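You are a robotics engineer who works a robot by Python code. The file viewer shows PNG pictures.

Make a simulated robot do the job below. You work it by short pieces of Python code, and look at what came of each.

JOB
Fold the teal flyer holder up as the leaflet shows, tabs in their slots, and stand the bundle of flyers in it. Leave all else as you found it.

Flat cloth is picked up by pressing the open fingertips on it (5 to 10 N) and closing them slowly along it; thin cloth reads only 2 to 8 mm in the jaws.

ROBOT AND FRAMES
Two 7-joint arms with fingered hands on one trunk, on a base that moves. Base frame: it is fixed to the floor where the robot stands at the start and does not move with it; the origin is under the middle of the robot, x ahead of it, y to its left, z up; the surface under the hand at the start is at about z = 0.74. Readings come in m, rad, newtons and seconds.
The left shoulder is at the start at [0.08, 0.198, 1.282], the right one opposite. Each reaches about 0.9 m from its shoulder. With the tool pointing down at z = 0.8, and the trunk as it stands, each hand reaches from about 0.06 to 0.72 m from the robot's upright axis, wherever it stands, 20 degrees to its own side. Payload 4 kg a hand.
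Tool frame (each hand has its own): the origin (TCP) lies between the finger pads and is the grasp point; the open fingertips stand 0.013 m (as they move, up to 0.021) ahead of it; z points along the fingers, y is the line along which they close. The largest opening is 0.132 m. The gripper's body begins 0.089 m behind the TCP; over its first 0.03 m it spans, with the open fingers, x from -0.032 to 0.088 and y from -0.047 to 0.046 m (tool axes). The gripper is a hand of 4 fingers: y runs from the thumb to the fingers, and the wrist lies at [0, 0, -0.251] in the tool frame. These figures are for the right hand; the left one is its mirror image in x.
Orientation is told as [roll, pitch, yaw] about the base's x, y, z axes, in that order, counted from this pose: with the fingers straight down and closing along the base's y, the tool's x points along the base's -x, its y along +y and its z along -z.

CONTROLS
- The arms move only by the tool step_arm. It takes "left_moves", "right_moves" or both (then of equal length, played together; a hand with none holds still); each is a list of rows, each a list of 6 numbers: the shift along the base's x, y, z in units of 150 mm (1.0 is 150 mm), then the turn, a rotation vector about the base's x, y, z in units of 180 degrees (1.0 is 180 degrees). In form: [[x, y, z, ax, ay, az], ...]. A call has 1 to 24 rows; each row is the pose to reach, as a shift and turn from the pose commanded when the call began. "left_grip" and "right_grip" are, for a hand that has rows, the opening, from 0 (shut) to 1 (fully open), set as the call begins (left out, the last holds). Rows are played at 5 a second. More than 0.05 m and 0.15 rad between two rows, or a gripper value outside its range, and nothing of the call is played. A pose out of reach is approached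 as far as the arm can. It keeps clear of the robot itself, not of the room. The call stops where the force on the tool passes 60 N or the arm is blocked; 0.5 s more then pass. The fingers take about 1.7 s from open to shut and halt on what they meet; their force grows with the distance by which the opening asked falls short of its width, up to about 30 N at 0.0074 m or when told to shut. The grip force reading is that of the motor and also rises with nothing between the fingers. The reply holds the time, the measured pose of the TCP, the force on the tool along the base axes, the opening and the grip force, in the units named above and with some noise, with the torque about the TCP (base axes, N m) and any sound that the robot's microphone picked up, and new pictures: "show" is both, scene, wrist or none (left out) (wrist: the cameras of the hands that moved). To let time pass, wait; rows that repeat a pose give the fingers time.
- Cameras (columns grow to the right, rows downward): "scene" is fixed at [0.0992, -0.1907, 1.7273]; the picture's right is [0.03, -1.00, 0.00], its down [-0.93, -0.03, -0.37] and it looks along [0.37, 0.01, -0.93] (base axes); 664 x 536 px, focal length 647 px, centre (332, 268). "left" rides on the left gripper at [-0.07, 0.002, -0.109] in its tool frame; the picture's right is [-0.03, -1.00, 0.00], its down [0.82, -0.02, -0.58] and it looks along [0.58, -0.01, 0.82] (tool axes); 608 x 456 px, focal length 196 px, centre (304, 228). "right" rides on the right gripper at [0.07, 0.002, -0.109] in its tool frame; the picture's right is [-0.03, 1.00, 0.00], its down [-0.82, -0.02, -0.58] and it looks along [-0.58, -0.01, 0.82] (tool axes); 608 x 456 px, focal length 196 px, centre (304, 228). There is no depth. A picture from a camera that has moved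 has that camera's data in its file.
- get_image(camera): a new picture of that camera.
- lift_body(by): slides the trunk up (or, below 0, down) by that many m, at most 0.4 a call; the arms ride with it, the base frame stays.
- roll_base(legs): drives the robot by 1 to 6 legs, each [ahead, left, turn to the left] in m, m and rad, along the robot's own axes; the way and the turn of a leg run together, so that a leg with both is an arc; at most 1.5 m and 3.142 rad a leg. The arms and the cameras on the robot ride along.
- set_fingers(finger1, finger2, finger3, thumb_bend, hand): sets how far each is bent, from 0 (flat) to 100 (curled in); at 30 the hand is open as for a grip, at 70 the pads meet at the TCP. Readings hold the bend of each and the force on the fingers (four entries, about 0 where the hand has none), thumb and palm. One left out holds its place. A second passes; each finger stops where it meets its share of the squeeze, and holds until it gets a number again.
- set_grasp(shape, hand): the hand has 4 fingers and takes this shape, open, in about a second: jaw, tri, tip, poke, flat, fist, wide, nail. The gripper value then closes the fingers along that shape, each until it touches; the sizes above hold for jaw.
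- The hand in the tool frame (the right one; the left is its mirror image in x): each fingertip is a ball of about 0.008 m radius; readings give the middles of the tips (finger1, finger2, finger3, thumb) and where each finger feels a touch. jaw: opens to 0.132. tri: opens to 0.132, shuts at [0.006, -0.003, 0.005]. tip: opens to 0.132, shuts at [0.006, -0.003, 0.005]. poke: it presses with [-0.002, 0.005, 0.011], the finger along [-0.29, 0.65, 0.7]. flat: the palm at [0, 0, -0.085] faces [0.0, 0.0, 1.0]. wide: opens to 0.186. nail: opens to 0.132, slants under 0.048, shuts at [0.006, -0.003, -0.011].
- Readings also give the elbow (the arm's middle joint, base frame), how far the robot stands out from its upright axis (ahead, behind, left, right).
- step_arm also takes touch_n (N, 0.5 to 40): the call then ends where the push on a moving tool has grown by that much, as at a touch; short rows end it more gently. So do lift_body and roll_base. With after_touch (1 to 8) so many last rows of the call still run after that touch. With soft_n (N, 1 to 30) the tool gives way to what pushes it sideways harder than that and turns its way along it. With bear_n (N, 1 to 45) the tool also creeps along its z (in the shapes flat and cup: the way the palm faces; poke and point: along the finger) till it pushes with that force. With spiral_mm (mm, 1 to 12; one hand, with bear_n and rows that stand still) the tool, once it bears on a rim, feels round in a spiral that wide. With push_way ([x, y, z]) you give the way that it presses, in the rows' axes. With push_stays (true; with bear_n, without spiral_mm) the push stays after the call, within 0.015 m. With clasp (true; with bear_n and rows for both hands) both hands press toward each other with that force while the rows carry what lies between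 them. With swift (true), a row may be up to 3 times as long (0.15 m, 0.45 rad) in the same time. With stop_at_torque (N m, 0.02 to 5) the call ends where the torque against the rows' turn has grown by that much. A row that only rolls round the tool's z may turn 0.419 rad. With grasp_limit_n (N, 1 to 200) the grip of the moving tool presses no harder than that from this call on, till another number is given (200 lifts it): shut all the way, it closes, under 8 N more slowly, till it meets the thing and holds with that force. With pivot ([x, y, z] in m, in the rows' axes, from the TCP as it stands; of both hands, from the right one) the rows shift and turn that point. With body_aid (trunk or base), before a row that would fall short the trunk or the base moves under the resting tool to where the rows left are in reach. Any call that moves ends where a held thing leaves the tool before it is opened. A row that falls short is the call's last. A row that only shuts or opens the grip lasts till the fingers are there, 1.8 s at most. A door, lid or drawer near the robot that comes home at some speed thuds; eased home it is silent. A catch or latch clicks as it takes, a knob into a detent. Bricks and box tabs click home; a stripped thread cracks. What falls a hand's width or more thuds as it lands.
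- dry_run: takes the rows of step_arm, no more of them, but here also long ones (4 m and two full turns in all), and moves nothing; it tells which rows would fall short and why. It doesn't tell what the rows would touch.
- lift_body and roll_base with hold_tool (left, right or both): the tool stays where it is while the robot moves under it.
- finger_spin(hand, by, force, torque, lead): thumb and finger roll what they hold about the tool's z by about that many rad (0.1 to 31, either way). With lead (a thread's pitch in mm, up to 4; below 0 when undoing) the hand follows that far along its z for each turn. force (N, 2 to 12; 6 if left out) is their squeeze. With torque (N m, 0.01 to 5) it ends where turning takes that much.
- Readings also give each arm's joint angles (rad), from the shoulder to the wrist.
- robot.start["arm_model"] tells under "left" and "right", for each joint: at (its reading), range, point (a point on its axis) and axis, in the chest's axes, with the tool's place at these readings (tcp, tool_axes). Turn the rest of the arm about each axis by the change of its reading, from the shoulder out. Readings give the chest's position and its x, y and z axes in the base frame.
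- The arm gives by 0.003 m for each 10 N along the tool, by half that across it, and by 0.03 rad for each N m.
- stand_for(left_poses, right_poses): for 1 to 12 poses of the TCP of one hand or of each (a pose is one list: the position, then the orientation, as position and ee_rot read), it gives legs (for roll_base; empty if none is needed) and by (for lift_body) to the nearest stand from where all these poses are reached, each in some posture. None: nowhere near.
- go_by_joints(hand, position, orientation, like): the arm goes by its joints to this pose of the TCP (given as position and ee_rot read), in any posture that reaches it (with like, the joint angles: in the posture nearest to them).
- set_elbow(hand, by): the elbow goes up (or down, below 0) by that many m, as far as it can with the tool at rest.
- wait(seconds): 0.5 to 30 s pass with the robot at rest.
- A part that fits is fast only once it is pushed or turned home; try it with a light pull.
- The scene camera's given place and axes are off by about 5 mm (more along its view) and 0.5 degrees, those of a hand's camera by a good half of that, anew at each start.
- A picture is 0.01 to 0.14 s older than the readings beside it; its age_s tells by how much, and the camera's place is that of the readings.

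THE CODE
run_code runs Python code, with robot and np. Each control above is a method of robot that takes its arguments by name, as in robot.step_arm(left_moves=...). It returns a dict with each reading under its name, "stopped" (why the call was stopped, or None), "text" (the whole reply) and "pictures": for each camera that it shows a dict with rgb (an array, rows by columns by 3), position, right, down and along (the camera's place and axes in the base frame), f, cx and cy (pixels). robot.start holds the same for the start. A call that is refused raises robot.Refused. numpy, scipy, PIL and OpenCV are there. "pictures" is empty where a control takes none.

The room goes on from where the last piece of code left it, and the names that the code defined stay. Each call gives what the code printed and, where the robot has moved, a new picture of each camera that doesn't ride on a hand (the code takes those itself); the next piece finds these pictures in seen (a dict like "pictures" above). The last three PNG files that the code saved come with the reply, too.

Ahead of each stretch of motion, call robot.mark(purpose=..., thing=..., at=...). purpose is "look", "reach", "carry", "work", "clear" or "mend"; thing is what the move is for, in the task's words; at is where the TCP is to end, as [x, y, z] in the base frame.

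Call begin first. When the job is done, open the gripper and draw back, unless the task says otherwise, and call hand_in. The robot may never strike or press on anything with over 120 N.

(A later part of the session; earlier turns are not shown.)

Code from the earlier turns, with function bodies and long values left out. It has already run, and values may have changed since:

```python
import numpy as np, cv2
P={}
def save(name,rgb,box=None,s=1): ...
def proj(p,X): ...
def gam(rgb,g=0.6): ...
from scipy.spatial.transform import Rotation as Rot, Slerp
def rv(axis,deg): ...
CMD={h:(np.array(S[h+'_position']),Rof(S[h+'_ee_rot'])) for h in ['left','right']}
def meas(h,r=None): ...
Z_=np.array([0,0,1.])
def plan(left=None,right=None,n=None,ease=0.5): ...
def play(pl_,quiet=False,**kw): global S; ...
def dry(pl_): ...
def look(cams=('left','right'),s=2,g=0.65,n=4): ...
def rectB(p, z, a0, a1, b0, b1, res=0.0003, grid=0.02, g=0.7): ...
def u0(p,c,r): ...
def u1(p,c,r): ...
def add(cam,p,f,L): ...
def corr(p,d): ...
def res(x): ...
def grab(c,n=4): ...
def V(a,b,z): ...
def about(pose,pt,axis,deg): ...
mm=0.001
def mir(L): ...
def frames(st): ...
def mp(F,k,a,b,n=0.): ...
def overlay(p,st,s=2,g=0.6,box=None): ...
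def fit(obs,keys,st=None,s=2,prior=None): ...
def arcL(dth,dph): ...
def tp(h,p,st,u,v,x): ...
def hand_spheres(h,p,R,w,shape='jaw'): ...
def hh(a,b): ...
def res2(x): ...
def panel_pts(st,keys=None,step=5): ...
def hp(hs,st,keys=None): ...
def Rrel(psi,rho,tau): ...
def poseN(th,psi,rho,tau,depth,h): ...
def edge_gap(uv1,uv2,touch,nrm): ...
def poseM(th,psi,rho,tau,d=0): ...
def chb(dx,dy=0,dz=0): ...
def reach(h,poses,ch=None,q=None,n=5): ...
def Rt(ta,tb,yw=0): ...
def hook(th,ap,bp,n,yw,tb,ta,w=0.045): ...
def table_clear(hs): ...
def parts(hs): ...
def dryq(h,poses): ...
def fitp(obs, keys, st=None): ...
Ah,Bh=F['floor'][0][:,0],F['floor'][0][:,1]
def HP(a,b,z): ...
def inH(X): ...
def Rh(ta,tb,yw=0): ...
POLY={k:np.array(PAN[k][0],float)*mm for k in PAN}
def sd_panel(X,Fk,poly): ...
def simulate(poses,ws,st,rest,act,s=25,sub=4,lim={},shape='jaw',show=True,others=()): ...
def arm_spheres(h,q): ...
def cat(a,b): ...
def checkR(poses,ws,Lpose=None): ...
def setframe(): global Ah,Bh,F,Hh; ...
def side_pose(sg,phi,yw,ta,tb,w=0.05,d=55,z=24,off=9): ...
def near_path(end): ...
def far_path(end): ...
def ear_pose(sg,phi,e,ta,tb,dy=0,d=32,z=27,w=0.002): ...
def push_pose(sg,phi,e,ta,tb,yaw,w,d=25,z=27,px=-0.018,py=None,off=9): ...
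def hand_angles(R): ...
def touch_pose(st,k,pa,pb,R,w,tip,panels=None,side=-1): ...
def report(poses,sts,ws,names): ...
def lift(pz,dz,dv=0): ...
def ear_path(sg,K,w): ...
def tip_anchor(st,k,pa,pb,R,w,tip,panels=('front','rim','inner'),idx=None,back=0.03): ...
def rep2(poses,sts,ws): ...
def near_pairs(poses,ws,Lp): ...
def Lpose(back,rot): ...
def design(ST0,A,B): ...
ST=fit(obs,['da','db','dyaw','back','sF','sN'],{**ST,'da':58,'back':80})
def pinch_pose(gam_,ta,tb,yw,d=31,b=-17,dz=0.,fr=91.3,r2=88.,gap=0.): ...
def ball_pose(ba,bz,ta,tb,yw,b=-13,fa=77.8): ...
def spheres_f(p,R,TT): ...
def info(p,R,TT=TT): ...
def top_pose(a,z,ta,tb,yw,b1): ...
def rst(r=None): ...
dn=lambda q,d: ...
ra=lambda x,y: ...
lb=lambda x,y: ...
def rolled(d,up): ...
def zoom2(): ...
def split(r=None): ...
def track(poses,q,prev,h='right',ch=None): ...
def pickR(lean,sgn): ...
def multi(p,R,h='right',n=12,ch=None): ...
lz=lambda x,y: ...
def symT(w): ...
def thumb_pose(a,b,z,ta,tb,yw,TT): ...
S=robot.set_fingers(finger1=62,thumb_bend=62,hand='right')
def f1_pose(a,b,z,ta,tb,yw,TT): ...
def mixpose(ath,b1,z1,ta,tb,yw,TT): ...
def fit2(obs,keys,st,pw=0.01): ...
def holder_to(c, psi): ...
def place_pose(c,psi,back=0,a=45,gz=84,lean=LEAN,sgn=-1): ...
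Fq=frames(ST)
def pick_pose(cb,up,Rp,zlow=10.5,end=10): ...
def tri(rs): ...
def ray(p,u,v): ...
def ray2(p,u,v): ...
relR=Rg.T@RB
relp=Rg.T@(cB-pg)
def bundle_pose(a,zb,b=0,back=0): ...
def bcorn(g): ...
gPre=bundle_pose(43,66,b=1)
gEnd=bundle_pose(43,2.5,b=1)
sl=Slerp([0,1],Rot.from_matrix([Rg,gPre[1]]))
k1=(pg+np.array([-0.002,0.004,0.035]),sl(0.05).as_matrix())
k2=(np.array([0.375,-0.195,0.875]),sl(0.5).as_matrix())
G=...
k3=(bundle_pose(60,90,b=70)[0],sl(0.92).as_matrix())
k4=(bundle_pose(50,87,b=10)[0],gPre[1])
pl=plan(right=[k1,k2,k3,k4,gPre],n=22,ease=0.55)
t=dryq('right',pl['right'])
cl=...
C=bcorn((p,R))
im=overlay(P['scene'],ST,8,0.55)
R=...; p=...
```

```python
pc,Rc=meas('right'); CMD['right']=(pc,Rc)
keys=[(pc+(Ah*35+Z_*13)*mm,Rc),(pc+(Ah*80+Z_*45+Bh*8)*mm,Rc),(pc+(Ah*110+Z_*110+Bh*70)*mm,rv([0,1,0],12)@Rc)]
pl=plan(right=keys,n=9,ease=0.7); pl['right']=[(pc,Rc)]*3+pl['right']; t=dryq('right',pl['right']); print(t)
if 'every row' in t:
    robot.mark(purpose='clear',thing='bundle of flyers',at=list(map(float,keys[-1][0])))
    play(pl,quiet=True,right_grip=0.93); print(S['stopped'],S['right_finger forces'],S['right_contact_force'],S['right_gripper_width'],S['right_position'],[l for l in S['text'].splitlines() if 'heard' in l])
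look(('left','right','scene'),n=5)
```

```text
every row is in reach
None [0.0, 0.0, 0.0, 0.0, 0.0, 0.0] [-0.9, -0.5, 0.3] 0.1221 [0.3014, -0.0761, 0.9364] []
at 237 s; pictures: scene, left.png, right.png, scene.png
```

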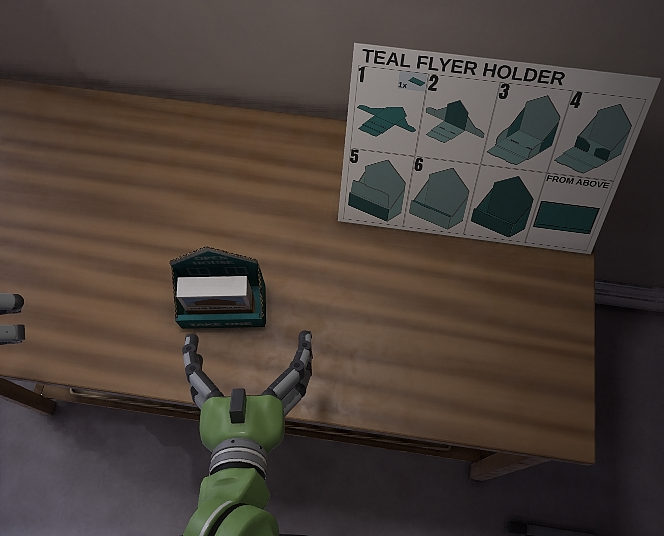

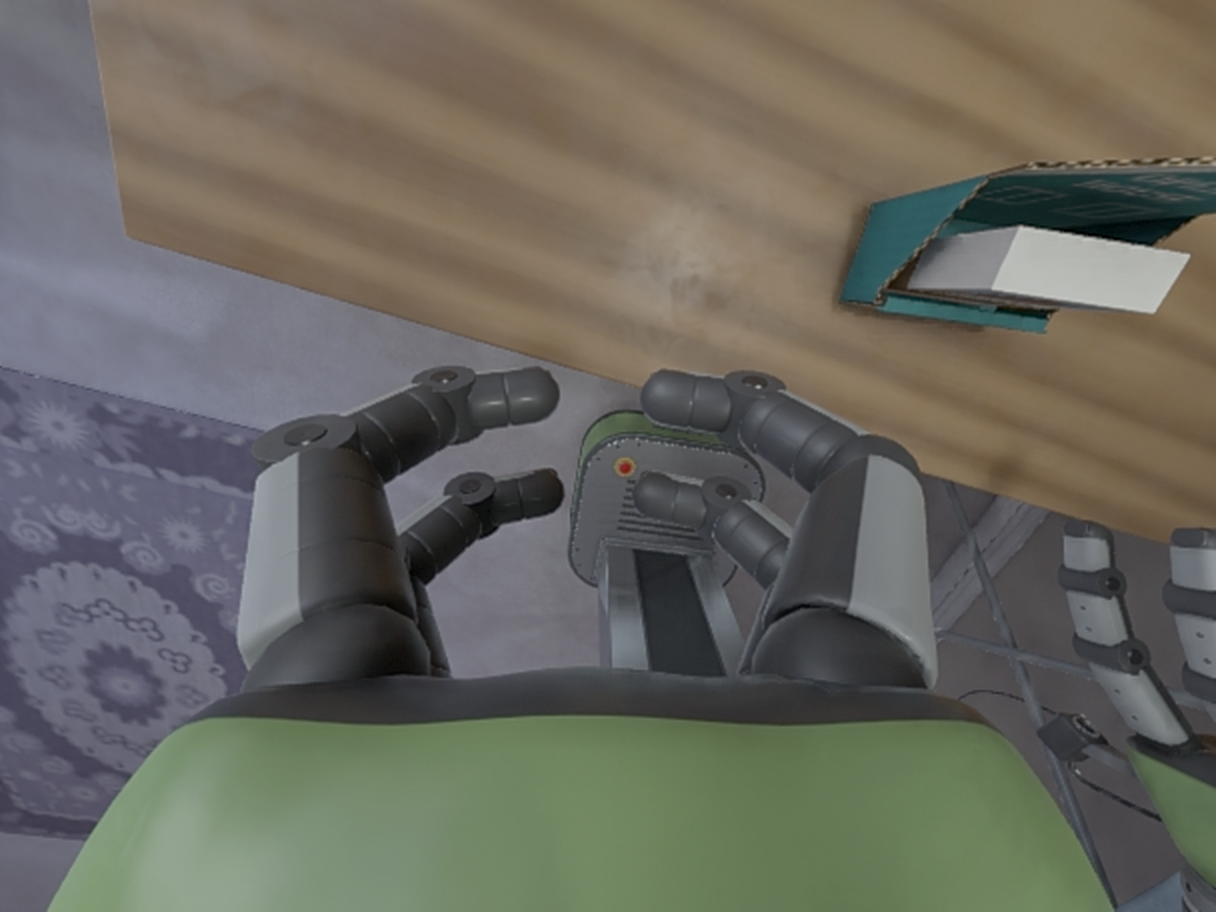

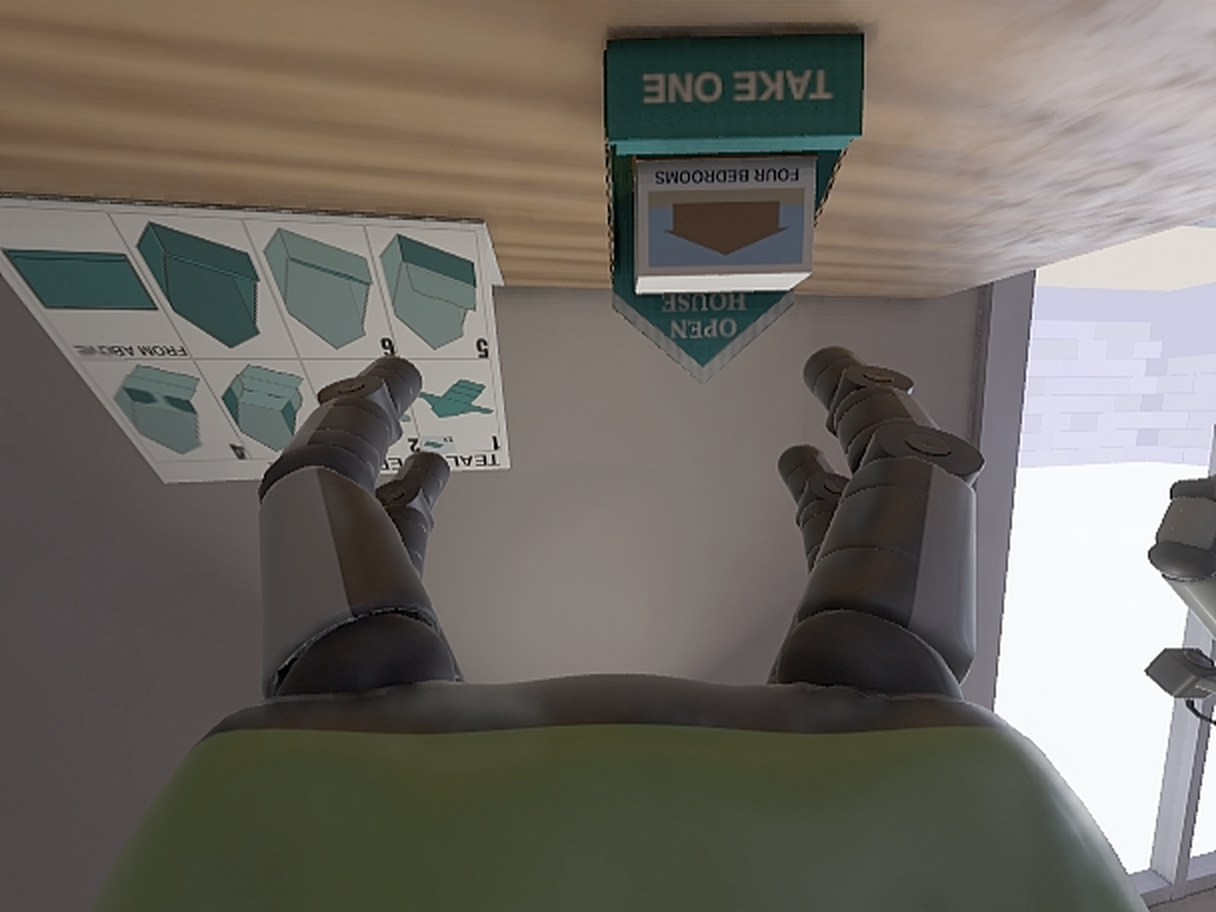

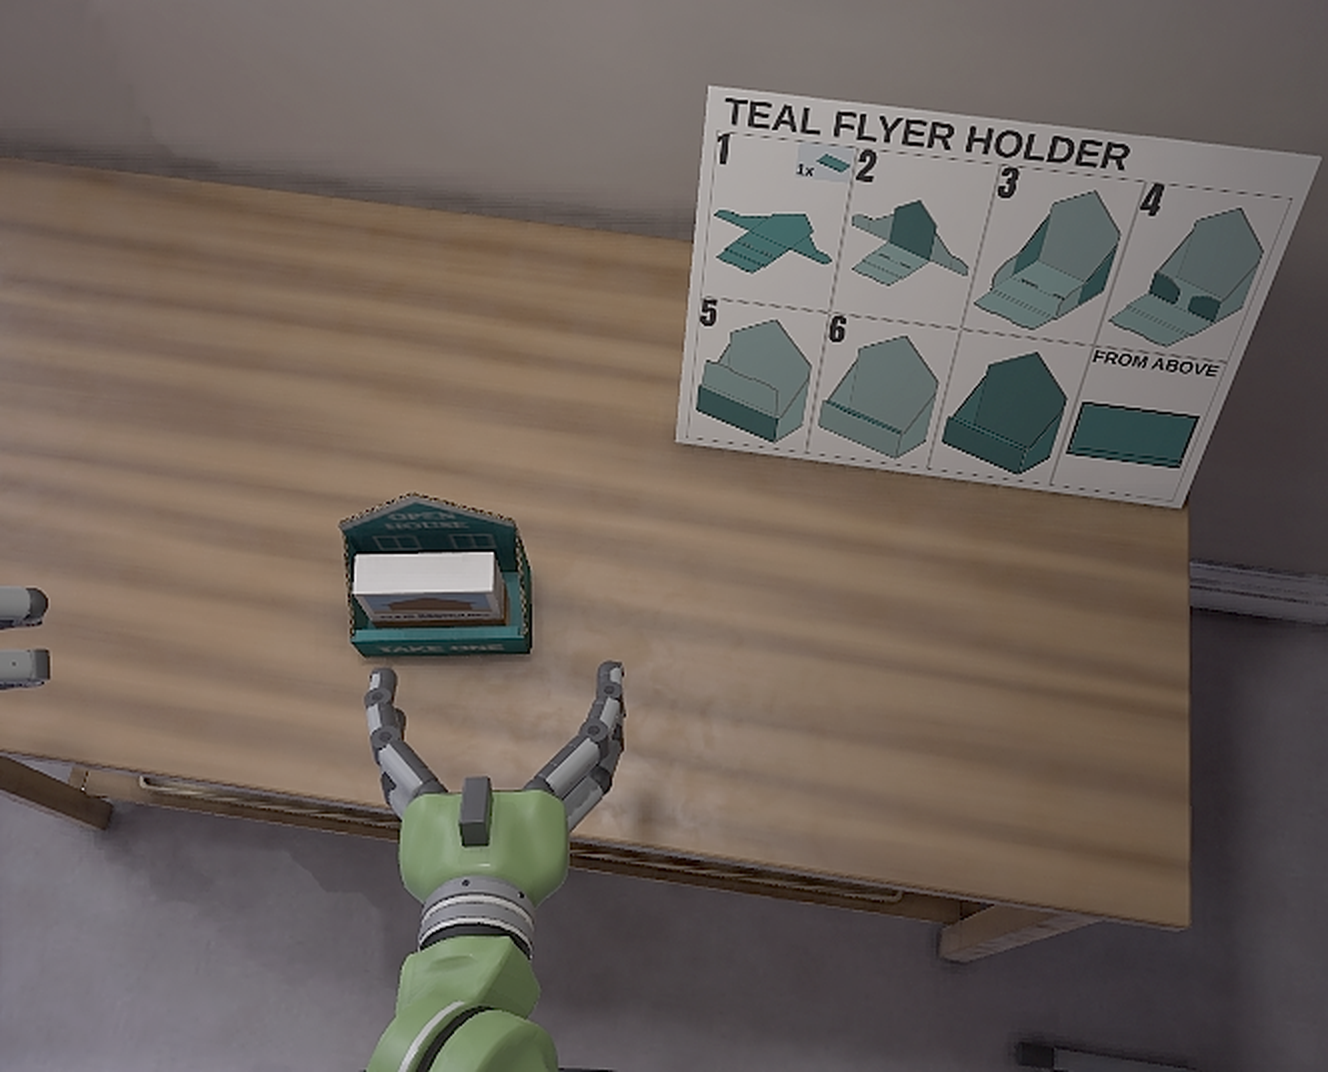

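```python
b4={c:P[c]['rgb'].astype(float) for c in ('right','scene')}
S=robot.wait(seconds=2); print([l for l in S['text'].splitlines() if 'heard' in l])
look(('left','right','scene'),n=5)
print('scene diff',np.abs(P['scene']['rgb'].astype(float)-b4['scene'])[240:335,160:275].mean())
save('a.png',np.hstack([cv2.resize(gam(P['right']['rgb'],0.55)[5:200,290:445][::-1,::-1].copy(),(620,780),interpolation=cv2.INTER_CUBIC),cv2.resize(gam(P['scene']['rgb'],0.55)[235:340,160:280],(890,780),interpolation=cv2.INTER_CUBIC)]))
save('b.png',cv2.resize(gam(P['left']['rgb'],0.55)[70:180,410:608],None,fx=6,fy=6,interpolation=cv2.INTER_CUBIC))
```

```text
[]
scene diff 0.6301144164759725
at 239 s; pictures: scene, scene.png, a.png, b.png
```

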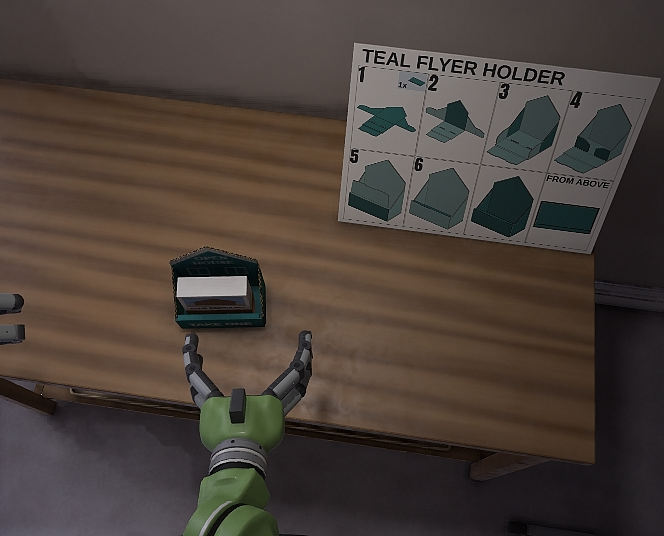

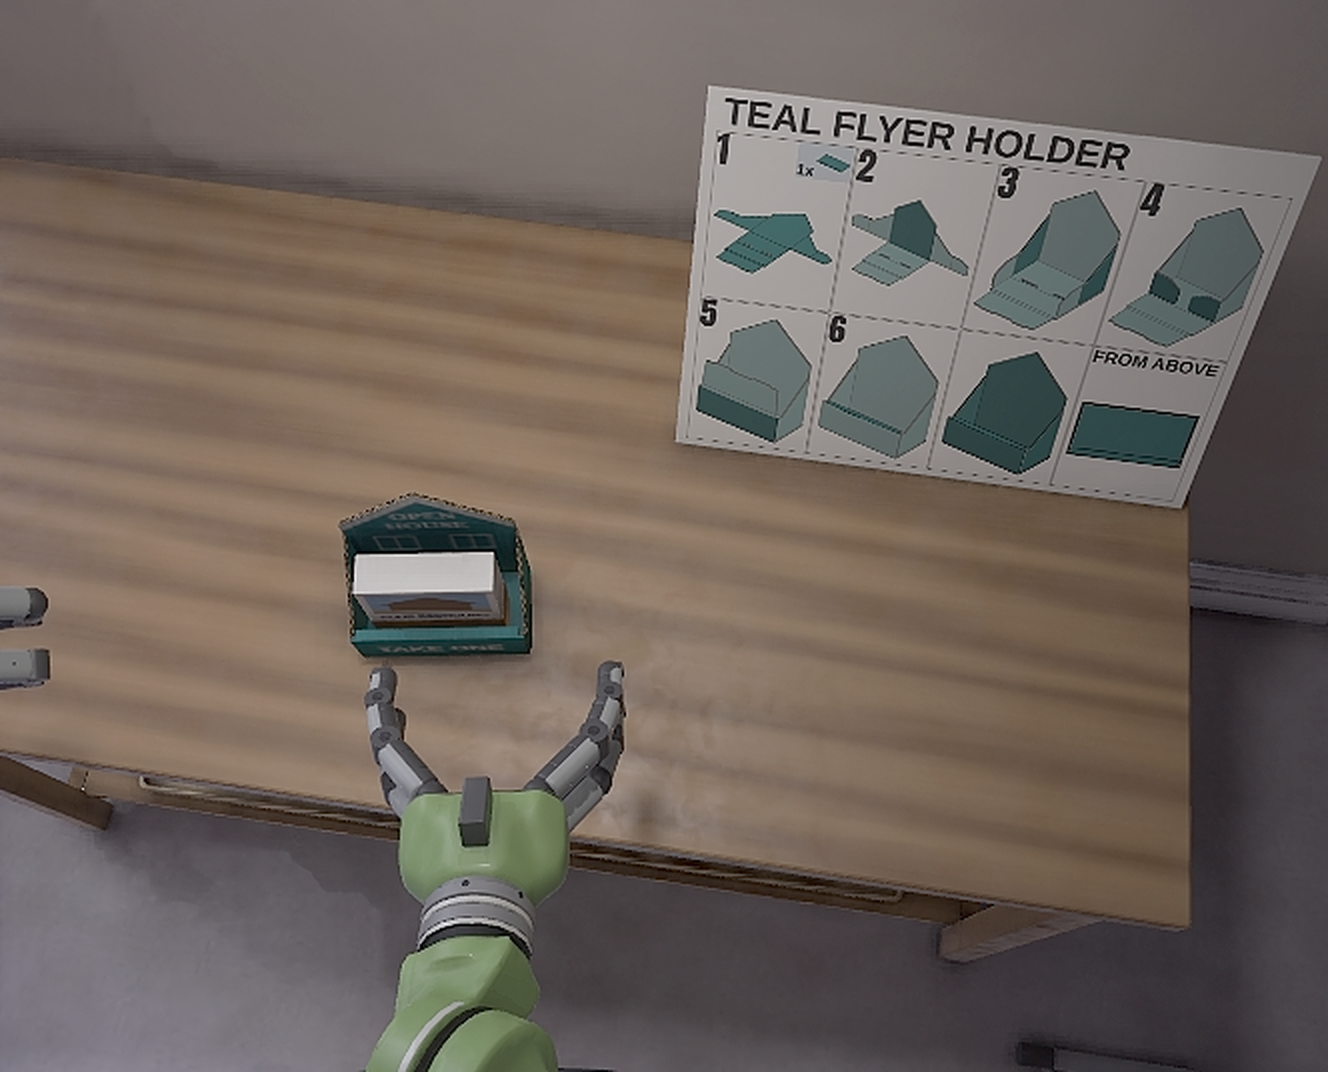

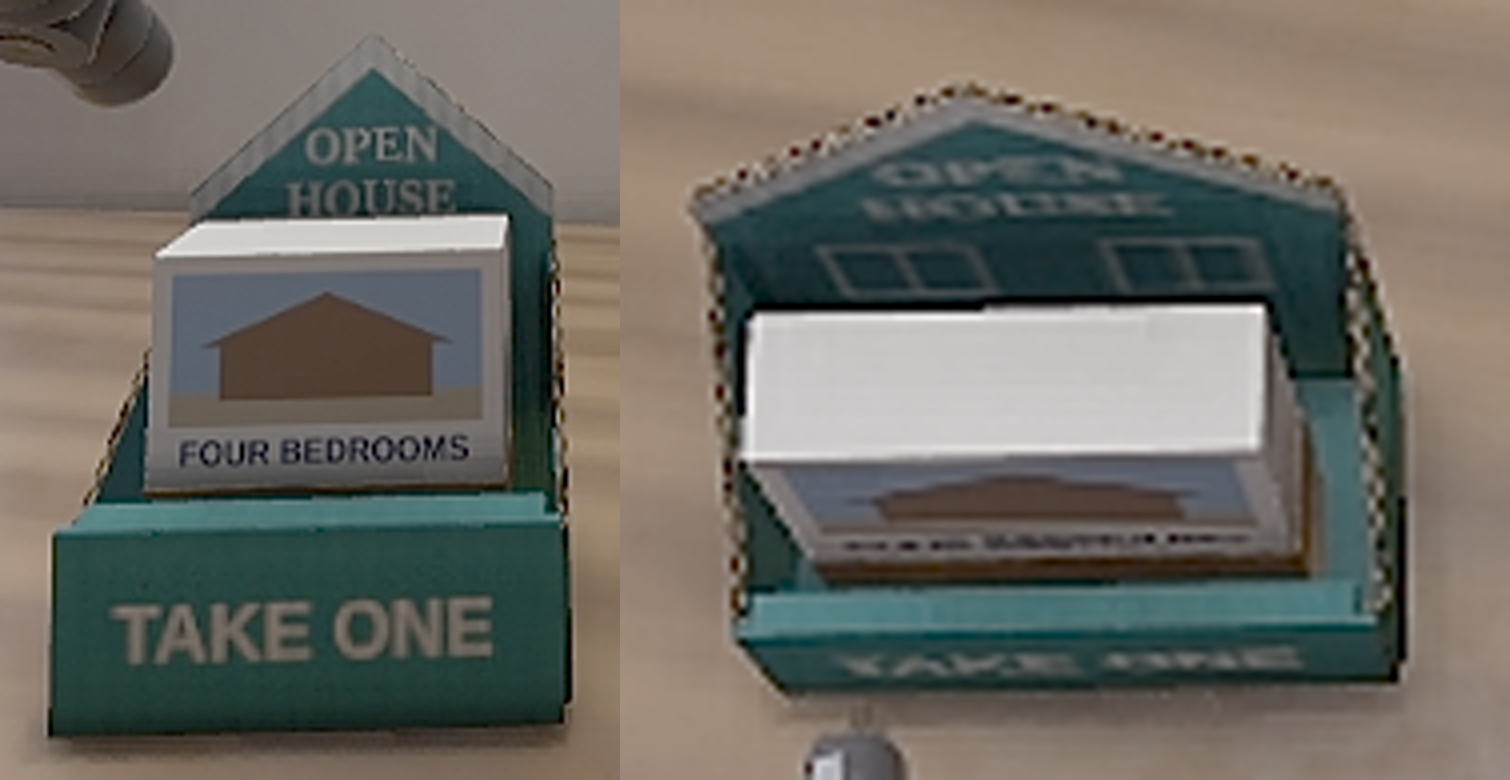

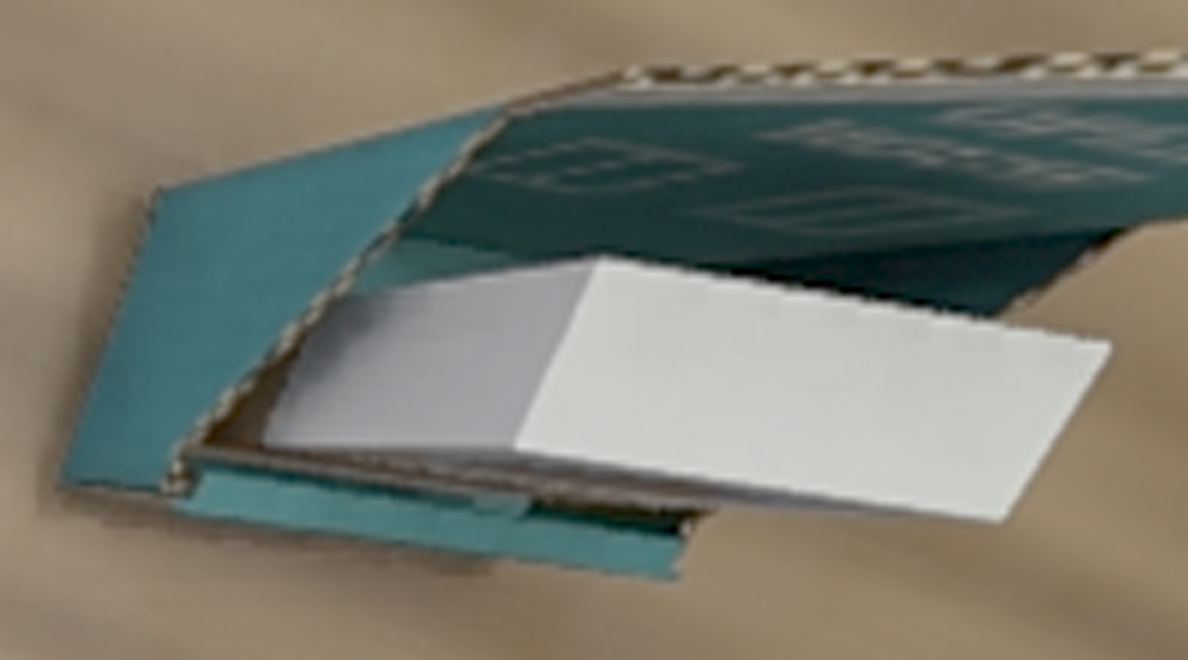

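Request:
hand_in()

```text
Handed in.
```

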